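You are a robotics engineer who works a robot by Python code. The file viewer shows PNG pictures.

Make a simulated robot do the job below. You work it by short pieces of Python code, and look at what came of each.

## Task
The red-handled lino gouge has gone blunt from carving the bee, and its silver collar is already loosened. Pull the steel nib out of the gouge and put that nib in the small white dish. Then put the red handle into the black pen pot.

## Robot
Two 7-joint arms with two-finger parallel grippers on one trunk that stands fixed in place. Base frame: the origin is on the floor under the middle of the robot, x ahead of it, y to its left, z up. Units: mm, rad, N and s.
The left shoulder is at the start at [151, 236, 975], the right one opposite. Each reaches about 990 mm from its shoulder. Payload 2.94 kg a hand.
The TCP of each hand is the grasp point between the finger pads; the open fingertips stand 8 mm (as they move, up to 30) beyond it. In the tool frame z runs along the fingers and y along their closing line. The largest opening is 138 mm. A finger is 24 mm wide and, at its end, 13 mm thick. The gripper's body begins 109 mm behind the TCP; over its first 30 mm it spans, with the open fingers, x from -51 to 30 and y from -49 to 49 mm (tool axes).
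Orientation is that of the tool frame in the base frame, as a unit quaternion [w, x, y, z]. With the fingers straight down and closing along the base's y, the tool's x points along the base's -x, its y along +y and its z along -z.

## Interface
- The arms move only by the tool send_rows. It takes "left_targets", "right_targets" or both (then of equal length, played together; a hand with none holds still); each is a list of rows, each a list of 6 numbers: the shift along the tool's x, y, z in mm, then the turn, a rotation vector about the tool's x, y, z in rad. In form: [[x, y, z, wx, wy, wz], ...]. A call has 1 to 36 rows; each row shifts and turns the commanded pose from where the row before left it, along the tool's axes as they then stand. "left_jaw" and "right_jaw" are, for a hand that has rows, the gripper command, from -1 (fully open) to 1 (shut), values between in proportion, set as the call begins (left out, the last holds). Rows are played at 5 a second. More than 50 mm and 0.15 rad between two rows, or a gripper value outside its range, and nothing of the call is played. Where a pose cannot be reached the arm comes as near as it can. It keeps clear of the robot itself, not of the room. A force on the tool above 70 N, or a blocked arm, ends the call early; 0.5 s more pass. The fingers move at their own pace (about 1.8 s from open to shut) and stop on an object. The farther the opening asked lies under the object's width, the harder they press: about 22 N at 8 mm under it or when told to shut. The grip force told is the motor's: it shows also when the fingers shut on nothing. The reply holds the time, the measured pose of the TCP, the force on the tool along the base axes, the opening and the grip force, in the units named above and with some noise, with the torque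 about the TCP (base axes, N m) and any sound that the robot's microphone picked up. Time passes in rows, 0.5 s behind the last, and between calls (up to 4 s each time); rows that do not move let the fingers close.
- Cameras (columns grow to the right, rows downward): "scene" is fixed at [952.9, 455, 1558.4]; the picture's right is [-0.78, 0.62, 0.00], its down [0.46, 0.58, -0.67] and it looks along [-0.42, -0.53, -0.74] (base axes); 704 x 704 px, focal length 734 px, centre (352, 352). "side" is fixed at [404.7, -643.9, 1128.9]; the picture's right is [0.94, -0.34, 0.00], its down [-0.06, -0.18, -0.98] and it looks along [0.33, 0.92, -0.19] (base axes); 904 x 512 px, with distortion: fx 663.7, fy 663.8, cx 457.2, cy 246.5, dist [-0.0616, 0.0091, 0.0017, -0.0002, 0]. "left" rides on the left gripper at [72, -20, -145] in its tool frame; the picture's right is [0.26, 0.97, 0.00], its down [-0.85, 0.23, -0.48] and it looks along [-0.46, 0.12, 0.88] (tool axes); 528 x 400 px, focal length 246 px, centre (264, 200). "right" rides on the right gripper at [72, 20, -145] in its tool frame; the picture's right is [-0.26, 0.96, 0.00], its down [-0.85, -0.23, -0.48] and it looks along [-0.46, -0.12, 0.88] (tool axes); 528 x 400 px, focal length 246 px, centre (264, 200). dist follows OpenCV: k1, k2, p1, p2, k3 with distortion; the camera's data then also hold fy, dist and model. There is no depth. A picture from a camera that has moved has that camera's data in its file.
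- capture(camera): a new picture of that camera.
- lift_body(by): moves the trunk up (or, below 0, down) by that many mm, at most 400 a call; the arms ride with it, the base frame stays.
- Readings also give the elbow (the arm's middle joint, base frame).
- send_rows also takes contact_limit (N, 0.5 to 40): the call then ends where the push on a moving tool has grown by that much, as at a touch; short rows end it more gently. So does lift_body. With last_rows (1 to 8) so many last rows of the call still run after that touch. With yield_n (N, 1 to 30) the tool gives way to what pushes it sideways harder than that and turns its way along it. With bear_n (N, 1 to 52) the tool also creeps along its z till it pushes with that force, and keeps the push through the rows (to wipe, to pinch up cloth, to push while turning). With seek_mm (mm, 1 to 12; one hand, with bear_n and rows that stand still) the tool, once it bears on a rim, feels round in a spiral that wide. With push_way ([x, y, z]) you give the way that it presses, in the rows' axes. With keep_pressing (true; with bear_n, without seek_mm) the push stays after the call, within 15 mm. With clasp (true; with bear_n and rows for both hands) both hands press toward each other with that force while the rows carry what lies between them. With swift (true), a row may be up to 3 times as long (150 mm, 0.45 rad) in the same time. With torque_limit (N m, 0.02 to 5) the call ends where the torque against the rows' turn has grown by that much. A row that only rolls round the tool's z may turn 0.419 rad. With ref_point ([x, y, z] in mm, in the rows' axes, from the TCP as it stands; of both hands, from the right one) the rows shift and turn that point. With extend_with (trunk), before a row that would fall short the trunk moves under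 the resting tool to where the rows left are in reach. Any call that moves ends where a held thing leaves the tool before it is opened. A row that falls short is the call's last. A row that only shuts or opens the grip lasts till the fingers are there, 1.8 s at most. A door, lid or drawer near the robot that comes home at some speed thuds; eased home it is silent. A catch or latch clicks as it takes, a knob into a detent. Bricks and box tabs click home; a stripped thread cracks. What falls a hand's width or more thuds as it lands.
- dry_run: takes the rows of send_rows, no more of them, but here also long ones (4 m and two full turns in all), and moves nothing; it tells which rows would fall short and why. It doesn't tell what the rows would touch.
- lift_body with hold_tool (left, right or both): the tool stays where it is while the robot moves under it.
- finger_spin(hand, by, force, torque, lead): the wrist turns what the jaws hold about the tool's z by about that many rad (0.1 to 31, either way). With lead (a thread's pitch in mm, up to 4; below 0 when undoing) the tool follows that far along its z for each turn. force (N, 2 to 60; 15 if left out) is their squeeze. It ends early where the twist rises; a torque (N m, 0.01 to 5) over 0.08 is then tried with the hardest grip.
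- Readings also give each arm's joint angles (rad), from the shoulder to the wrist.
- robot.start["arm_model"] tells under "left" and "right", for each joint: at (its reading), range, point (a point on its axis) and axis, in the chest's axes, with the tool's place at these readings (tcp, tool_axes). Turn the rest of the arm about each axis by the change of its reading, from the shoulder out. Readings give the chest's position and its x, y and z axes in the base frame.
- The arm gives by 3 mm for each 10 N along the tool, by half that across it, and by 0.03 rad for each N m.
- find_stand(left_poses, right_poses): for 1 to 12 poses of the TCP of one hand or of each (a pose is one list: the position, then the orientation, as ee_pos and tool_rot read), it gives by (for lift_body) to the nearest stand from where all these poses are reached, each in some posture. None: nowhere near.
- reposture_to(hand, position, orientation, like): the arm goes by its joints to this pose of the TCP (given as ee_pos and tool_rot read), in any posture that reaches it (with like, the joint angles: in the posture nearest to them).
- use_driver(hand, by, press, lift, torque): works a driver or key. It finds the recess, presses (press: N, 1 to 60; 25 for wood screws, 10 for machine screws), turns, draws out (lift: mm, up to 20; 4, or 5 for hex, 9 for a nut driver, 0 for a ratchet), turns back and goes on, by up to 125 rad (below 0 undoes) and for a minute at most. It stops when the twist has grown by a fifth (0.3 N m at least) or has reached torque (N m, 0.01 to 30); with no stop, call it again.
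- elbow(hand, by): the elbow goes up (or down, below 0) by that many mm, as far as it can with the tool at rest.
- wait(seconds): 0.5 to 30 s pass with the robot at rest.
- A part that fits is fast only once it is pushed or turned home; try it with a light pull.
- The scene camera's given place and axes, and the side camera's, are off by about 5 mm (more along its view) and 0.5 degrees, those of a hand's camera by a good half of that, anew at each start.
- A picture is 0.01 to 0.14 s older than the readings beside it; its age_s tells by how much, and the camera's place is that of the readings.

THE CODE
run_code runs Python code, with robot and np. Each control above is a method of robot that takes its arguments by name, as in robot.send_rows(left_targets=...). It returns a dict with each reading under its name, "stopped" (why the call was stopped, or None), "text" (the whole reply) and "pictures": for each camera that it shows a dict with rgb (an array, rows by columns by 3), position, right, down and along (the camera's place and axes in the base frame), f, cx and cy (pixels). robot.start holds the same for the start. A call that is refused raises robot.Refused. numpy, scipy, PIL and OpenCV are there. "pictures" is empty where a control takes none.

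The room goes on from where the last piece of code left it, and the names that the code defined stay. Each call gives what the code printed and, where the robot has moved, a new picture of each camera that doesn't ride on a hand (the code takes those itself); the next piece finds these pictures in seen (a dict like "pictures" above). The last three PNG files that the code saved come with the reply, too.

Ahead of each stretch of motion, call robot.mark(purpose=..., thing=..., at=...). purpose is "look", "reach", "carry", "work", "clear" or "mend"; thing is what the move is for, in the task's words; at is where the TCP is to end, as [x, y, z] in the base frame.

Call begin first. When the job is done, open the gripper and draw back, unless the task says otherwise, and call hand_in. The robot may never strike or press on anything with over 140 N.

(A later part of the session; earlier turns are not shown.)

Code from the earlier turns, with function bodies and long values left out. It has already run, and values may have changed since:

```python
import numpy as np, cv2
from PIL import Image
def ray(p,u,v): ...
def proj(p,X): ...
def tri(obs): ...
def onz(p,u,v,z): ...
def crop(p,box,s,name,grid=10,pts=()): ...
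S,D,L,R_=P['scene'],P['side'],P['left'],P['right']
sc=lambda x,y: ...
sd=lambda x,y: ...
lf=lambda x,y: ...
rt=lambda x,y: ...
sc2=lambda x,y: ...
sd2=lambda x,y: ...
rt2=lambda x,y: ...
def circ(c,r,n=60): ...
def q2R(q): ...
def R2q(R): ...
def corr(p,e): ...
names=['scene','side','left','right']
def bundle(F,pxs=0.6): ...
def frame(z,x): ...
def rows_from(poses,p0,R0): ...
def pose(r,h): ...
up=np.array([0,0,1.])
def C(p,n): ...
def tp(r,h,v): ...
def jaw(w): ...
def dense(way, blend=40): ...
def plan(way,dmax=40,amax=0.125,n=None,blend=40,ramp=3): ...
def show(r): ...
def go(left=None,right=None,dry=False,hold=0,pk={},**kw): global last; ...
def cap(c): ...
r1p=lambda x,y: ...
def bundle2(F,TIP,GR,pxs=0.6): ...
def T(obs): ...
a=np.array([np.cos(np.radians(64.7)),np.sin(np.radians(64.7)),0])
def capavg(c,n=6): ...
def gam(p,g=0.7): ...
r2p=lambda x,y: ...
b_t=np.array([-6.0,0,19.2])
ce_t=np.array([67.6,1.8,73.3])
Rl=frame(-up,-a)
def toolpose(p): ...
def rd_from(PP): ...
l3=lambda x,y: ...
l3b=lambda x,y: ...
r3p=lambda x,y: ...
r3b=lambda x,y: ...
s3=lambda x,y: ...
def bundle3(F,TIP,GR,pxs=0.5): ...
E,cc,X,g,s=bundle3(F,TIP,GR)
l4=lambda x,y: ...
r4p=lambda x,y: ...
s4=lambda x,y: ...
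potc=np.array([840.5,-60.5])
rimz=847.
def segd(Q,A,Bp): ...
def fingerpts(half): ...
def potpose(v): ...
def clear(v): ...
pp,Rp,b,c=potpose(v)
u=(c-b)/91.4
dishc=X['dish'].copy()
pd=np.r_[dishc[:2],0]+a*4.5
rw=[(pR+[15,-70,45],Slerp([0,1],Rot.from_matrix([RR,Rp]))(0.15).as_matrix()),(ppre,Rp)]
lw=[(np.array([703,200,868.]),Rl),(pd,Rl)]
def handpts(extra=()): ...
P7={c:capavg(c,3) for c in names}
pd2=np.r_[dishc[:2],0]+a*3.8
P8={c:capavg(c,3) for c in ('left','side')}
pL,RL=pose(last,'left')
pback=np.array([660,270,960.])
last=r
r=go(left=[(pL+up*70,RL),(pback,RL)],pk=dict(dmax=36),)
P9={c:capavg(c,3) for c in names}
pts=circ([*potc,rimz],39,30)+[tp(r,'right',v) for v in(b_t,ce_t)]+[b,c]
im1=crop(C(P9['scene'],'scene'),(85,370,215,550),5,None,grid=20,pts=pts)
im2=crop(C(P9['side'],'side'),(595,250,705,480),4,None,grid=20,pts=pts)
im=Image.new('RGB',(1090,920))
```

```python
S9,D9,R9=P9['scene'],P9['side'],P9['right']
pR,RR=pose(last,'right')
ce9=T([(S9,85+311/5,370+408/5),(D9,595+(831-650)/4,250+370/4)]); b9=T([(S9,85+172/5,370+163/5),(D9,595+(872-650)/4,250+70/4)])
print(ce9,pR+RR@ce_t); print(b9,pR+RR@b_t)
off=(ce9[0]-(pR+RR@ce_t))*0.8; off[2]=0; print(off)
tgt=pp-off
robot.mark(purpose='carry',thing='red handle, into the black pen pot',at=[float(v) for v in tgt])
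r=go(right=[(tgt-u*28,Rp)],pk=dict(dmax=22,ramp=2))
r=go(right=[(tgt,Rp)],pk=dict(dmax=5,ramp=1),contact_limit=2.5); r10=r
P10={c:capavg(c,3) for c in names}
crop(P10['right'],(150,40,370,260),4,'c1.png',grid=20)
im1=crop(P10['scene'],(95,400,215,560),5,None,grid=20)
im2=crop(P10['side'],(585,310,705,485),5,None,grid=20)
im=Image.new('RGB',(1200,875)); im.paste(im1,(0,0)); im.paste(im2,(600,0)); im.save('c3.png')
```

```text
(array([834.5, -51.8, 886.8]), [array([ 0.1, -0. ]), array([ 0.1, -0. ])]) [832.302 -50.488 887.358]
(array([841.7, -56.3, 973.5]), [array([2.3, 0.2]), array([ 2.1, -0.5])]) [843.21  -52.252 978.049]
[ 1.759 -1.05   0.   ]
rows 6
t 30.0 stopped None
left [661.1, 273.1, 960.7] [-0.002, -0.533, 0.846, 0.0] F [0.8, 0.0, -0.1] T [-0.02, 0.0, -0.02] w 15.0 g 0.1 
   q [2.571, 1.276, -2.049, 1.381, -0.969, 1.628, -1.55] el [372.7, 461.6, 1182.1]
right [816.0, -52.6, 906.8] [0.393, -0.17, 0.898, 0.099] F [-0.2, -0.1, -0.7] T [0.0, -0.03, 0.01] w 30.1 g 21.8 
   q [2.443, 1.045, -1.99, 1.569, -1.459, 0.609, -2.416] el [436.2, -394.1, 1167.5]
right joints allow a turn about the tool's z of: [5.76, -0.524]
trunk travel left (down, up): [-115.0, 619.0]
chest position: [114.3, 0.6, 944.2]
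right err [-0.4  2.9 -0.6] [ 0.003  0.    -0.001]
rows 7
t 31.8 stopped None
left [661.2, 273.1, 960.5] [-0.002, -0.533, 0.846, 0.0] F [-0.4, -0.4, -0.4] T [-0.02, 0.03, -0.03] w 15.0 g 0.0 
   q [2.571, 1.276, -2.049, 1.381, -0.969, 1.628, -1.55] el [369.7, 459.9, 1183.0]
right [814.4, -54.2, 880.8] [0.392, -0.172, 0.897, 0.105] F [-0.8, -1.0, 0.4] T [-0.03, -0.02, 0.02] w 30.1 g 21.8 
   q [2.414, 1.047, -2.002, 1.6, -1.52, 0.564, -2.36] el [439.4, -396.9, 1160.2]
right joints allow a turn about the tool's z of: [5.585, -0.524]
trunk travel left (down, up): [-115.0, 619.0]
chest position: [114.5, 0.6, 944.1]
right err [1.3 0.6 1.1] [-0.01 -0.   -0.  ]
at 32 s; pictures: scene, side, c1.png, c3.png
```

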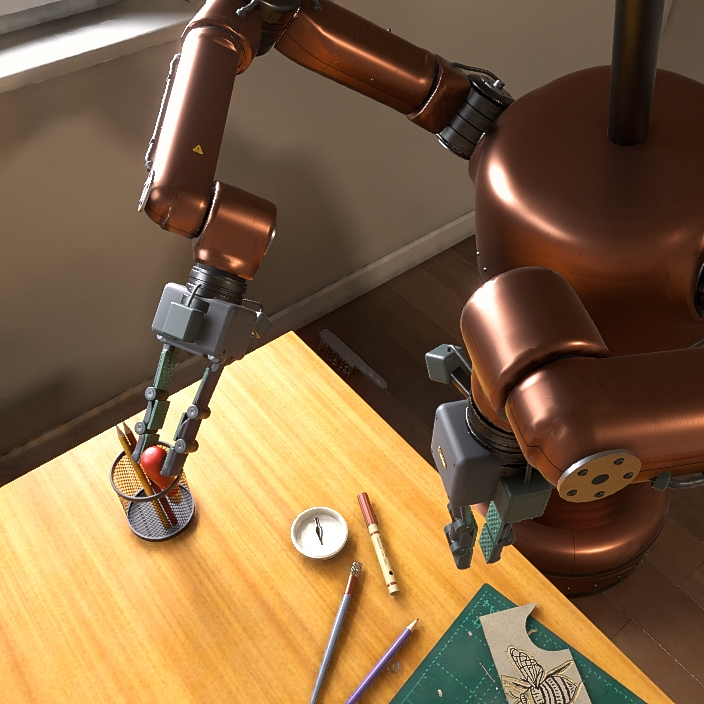

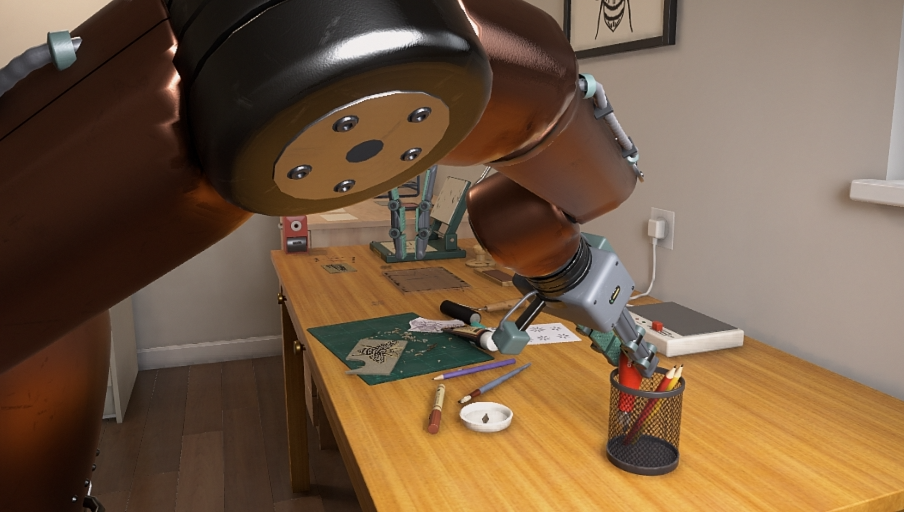

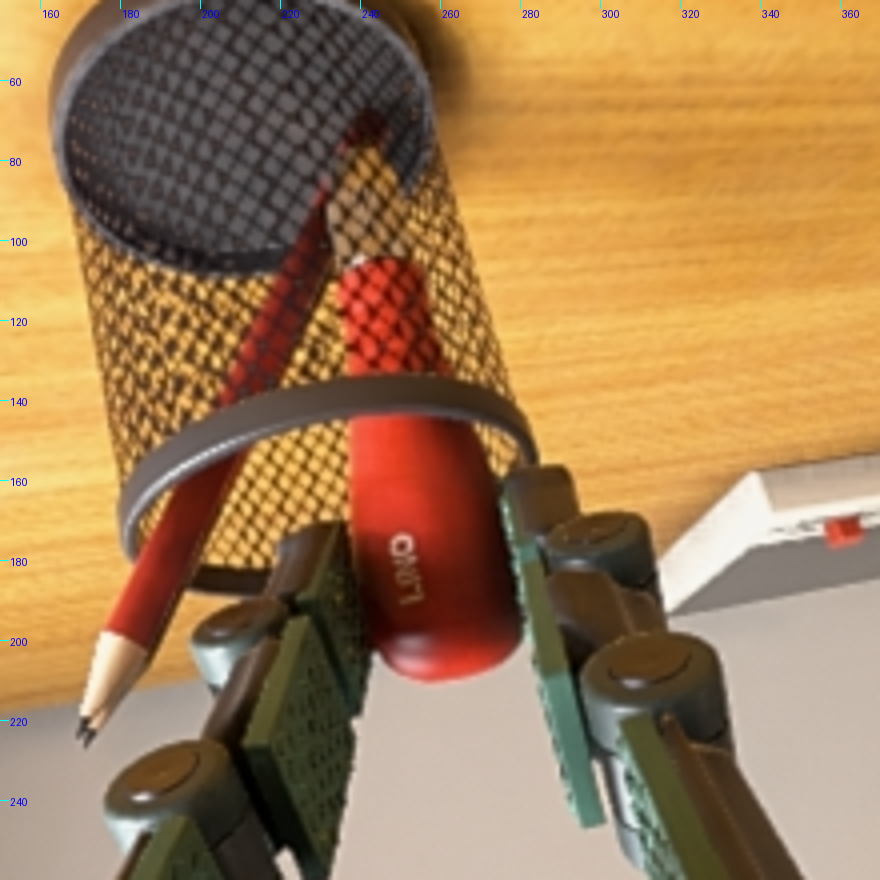

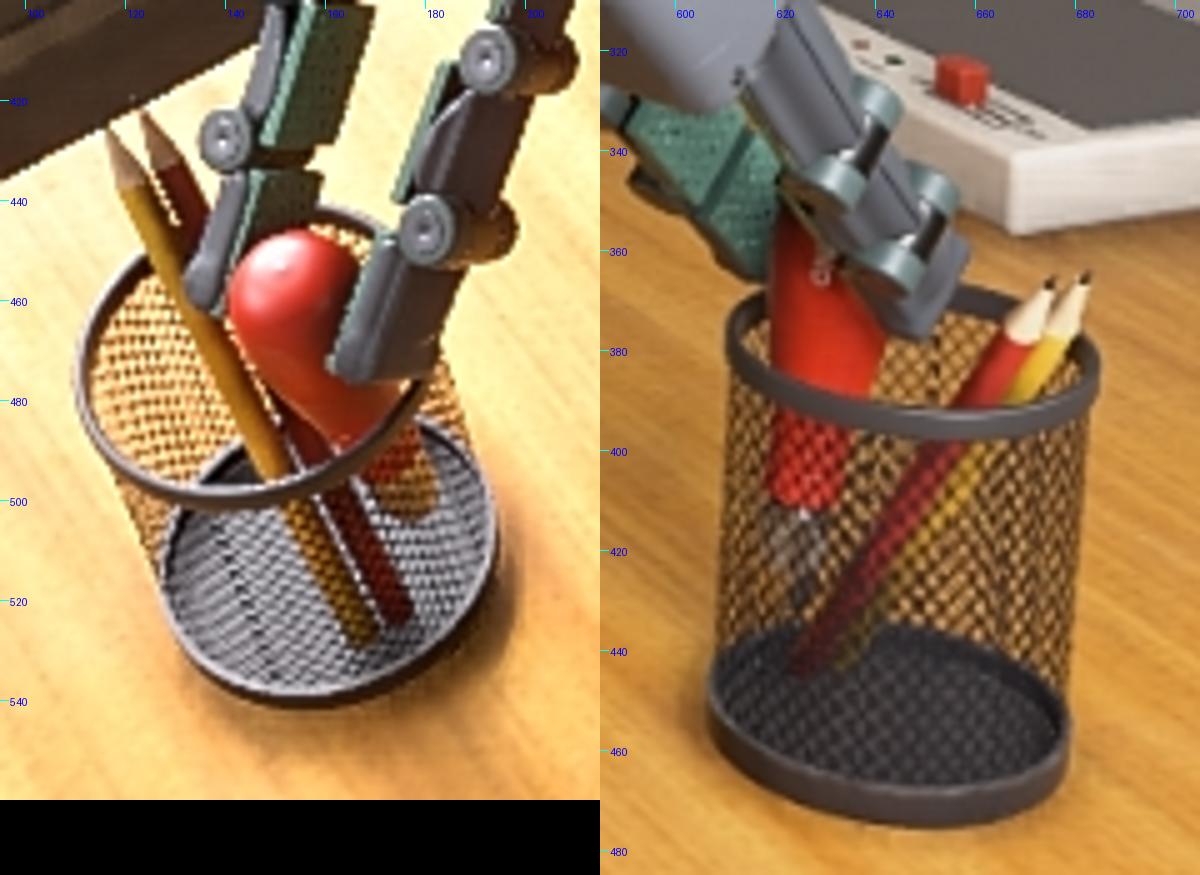

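```python
pR,RR=pose(last,'right')
pend=pR-RR[:,2]*170+up*30
robot.mark(purpose='clear',thing='red handle in the black pen pot',at=[float(v) for v in pend])
r=robot.send_rows(right_targets=[[0]*6],right_jaw=jaw(41)); last=r; show(r)
P11={c:cap(c) for c in names}
crop(P11['right'],(150,40,370,260),4,'c1.png',grid=20)
im1=crop(P11['scene'],(95,400,215,560),5,None,grid=20)
im2=crop(P11['side'],(585,310,705,485),5,None,grid=20)
im=Image.new('RGB',(1200,875)); im.paste(im1,(0,0)); im.paste(im2,(600,0)); im.save('c3.png')
go(right=[(pend,RR)],dry=True)
```

```text
t 32.4 stopped None
left [661.3, 273.1, 960.3] [-0.002, -0.533, 0.846, 0.0] F [-0.2, -0.6, 0.0] T [-0.03, 0.01, 0.05] w 15.0 g 0.1 
   q [2.571, 1.276, -2.049, 1.381, -0.969, 1.628, -1.55] el [369.7, 459.9, 1183.0]
right [814.5, -54.8, 879.8] [0.392, -0.172, 0.898, 0.105] F [0.0, -0.4, 0.7] T [0.01, 0.02, -0.02] w 40.8 g 0.0 
   q [2.412, 1.047, -2.002, 1.597, -1.518, 0.564, -2.363] el [440.2, -397.1, 1158.7]
right joints allow a turn about the tool's z of: [5.585, -0.524]
trunk travel left (down, up): [-115.0, 619.0]
chest position: [114.6, 0.6, 944.1]
8 every row is in reach
at 32 s; pictures: scene, side, c1.png, c3.png
```

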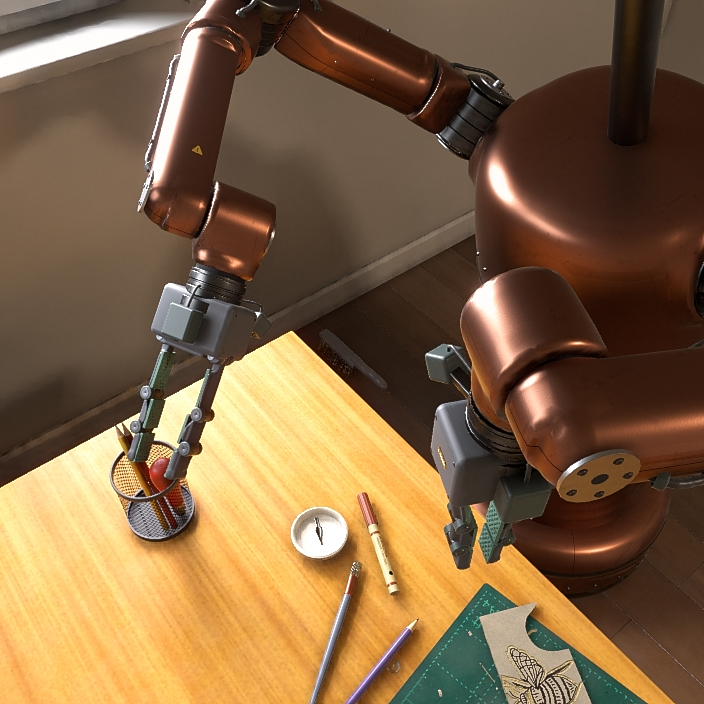

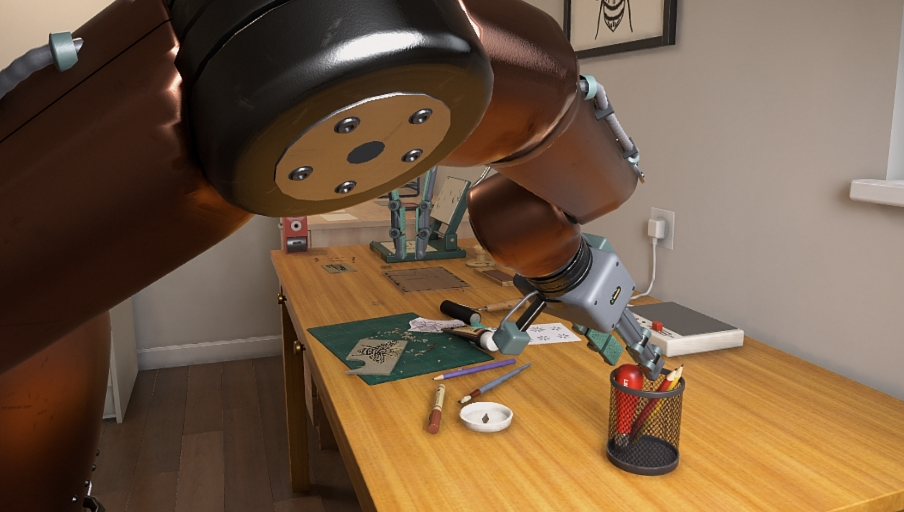

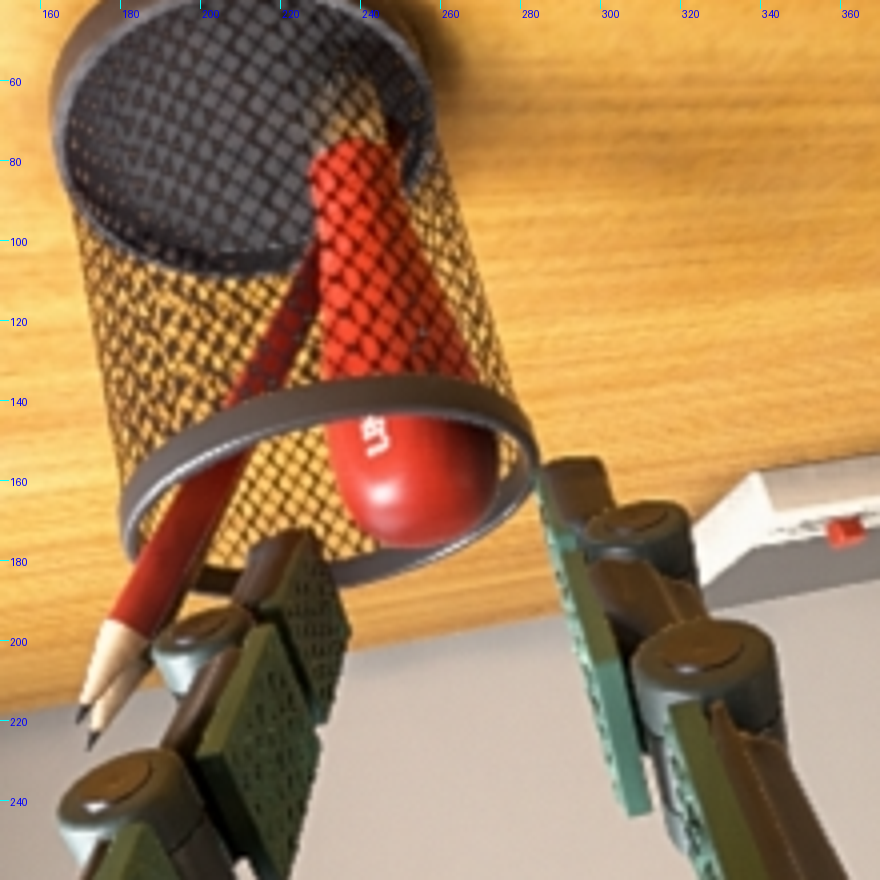

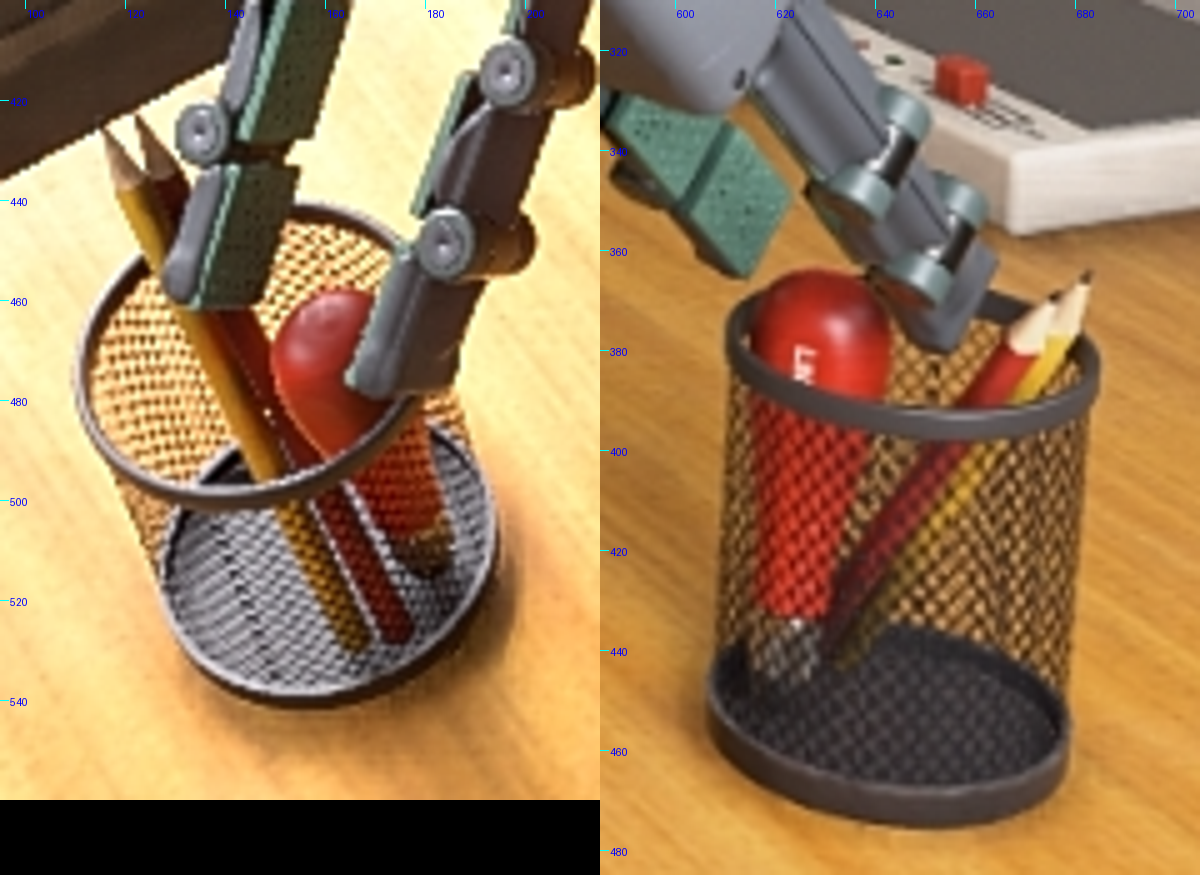

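```python
robot.mark(purpose='clear',thing='red handle in the black pen pot',at=[float(v) for v in pend])
r=go(right=[(pend,RR)],pk=dict(dmax=32))
PF={c:cap(c) for c in('scene','side')}
im=Image.new('RGB',(1240,1200))
im.paste(crop(S,(84,404,704,704),2,None,grid=0),(0,0)); im.paste(crop(PF['scene'],(84,404,704,704),2,None,grid=0),(0,600)); im.save('c1.png')
crop(PF['side'],(410,340,710,490),4,'c2.png',grid=0)
```

```text
rows 9
t 34.7 stopped None
left [661.4, 273.1, 960.0] [-0.002, -0.533, 0.846, 0.0] F [0.0, 0.1, -0.2] T [-0.01, 0.01, -0.01] w 15.0 g 0.1 
   q [2.569, 1.276, -2.051, 1.381, -0.969, 1.627, -1.55] el [369.7, 459.9, 1183.0]
right [700.1, -107.1, 1025.3] [0.392, -0.172, 0.898, 0.105] F [-0.1, 0.3, 0.7] T [0.0, -0.01, -0.04] w 40.8 g 0.0 
   q [2.649, 1.363, -1.871, 1.833, -1.363, 0.885, -2.475] el [337.9, -482.2, 1187.6]
right joints allow a turn about the tool's z of: [5.585, -0.524]
trunk travel left (down, up): [-115.0, 619.0]
chest position: [113.4, -0.3, 945.3]
right err [-0.8  2.1  0.6] [0.    0.001 0.   ]
at 35 s; pictures: scene, side, c1.png, c2.png
```

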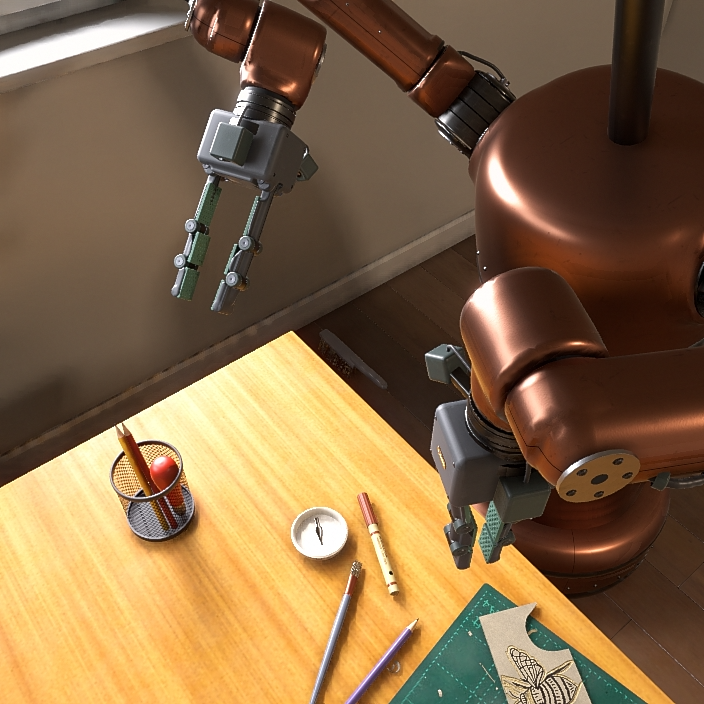

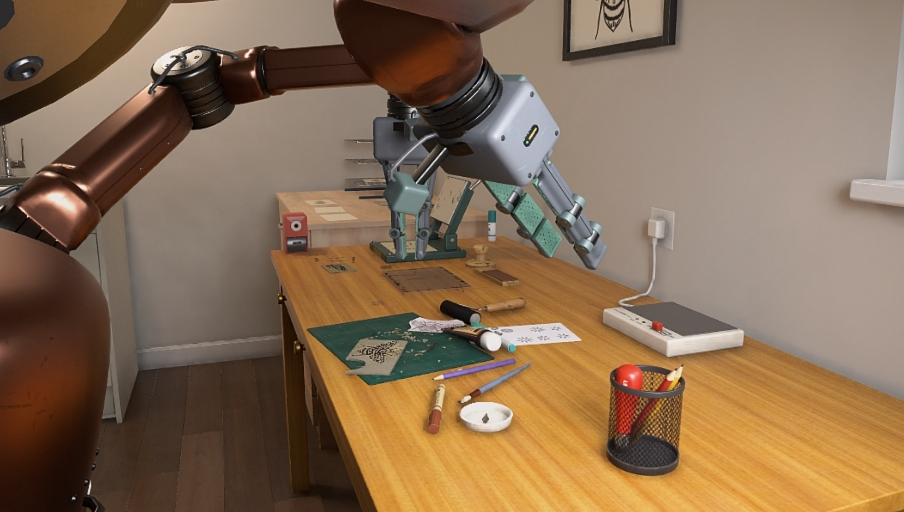

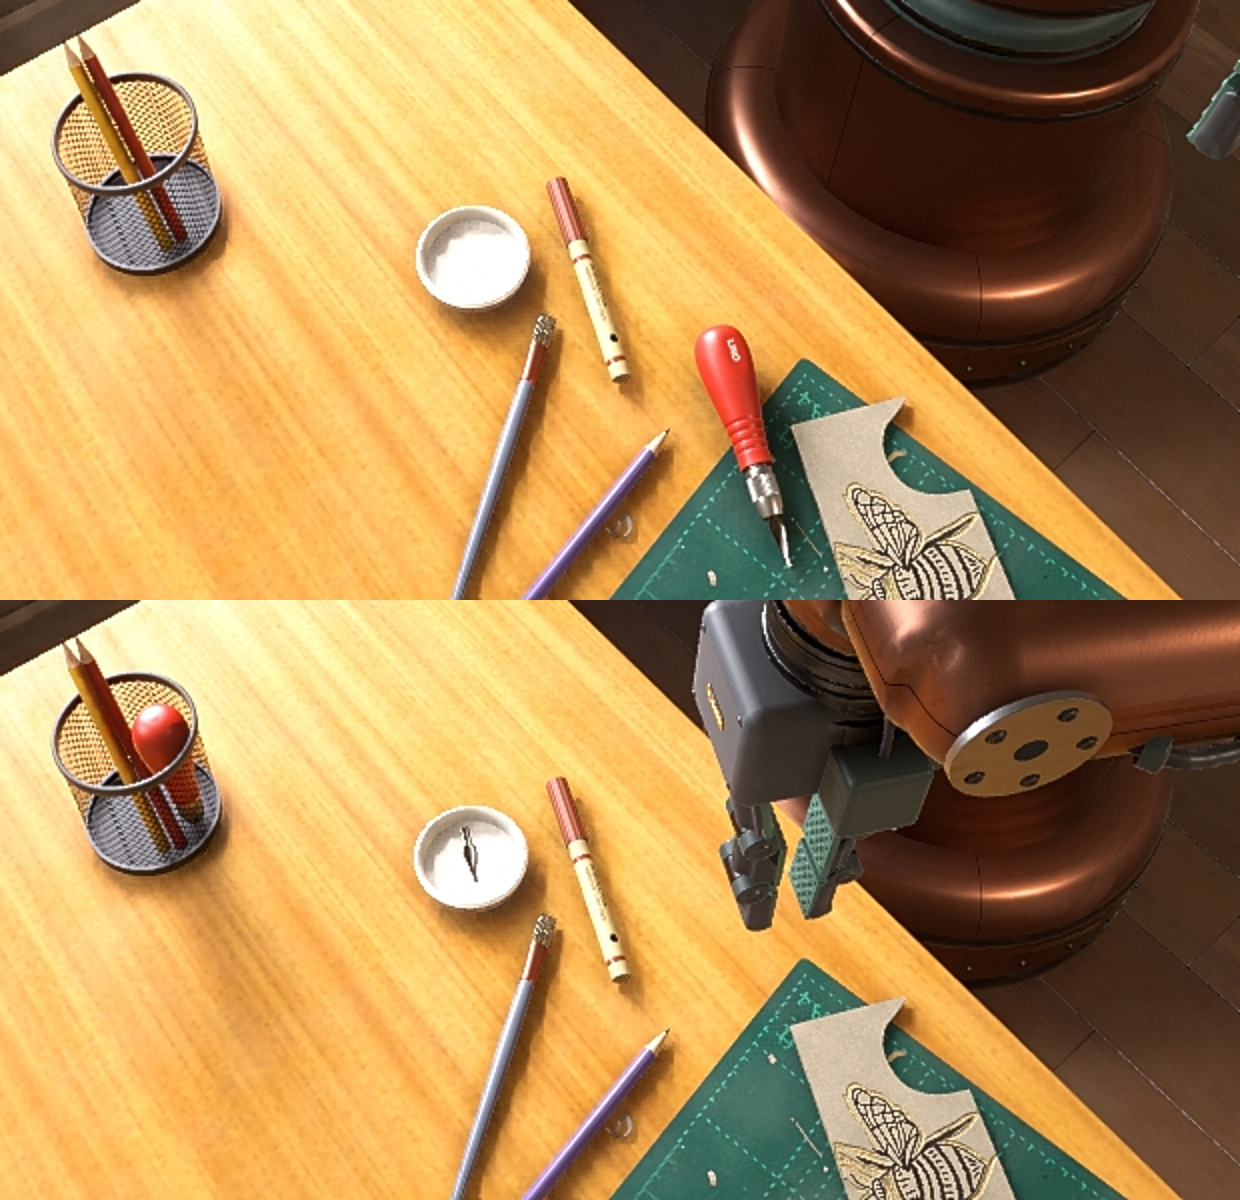

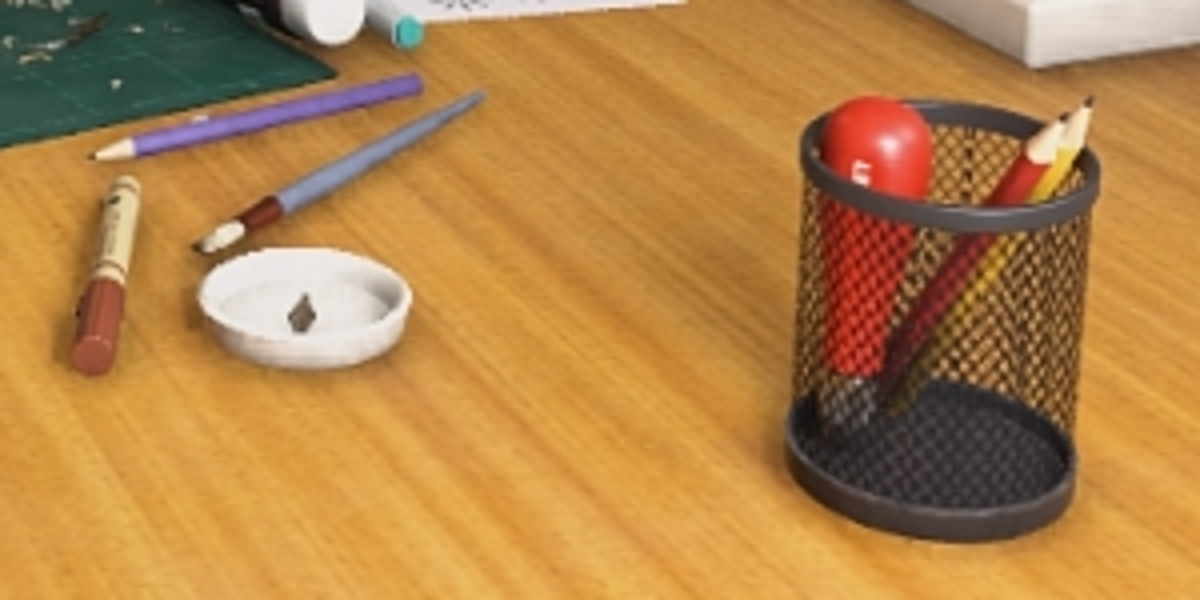

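Request:
hand_in()

```text
Handed in.
```

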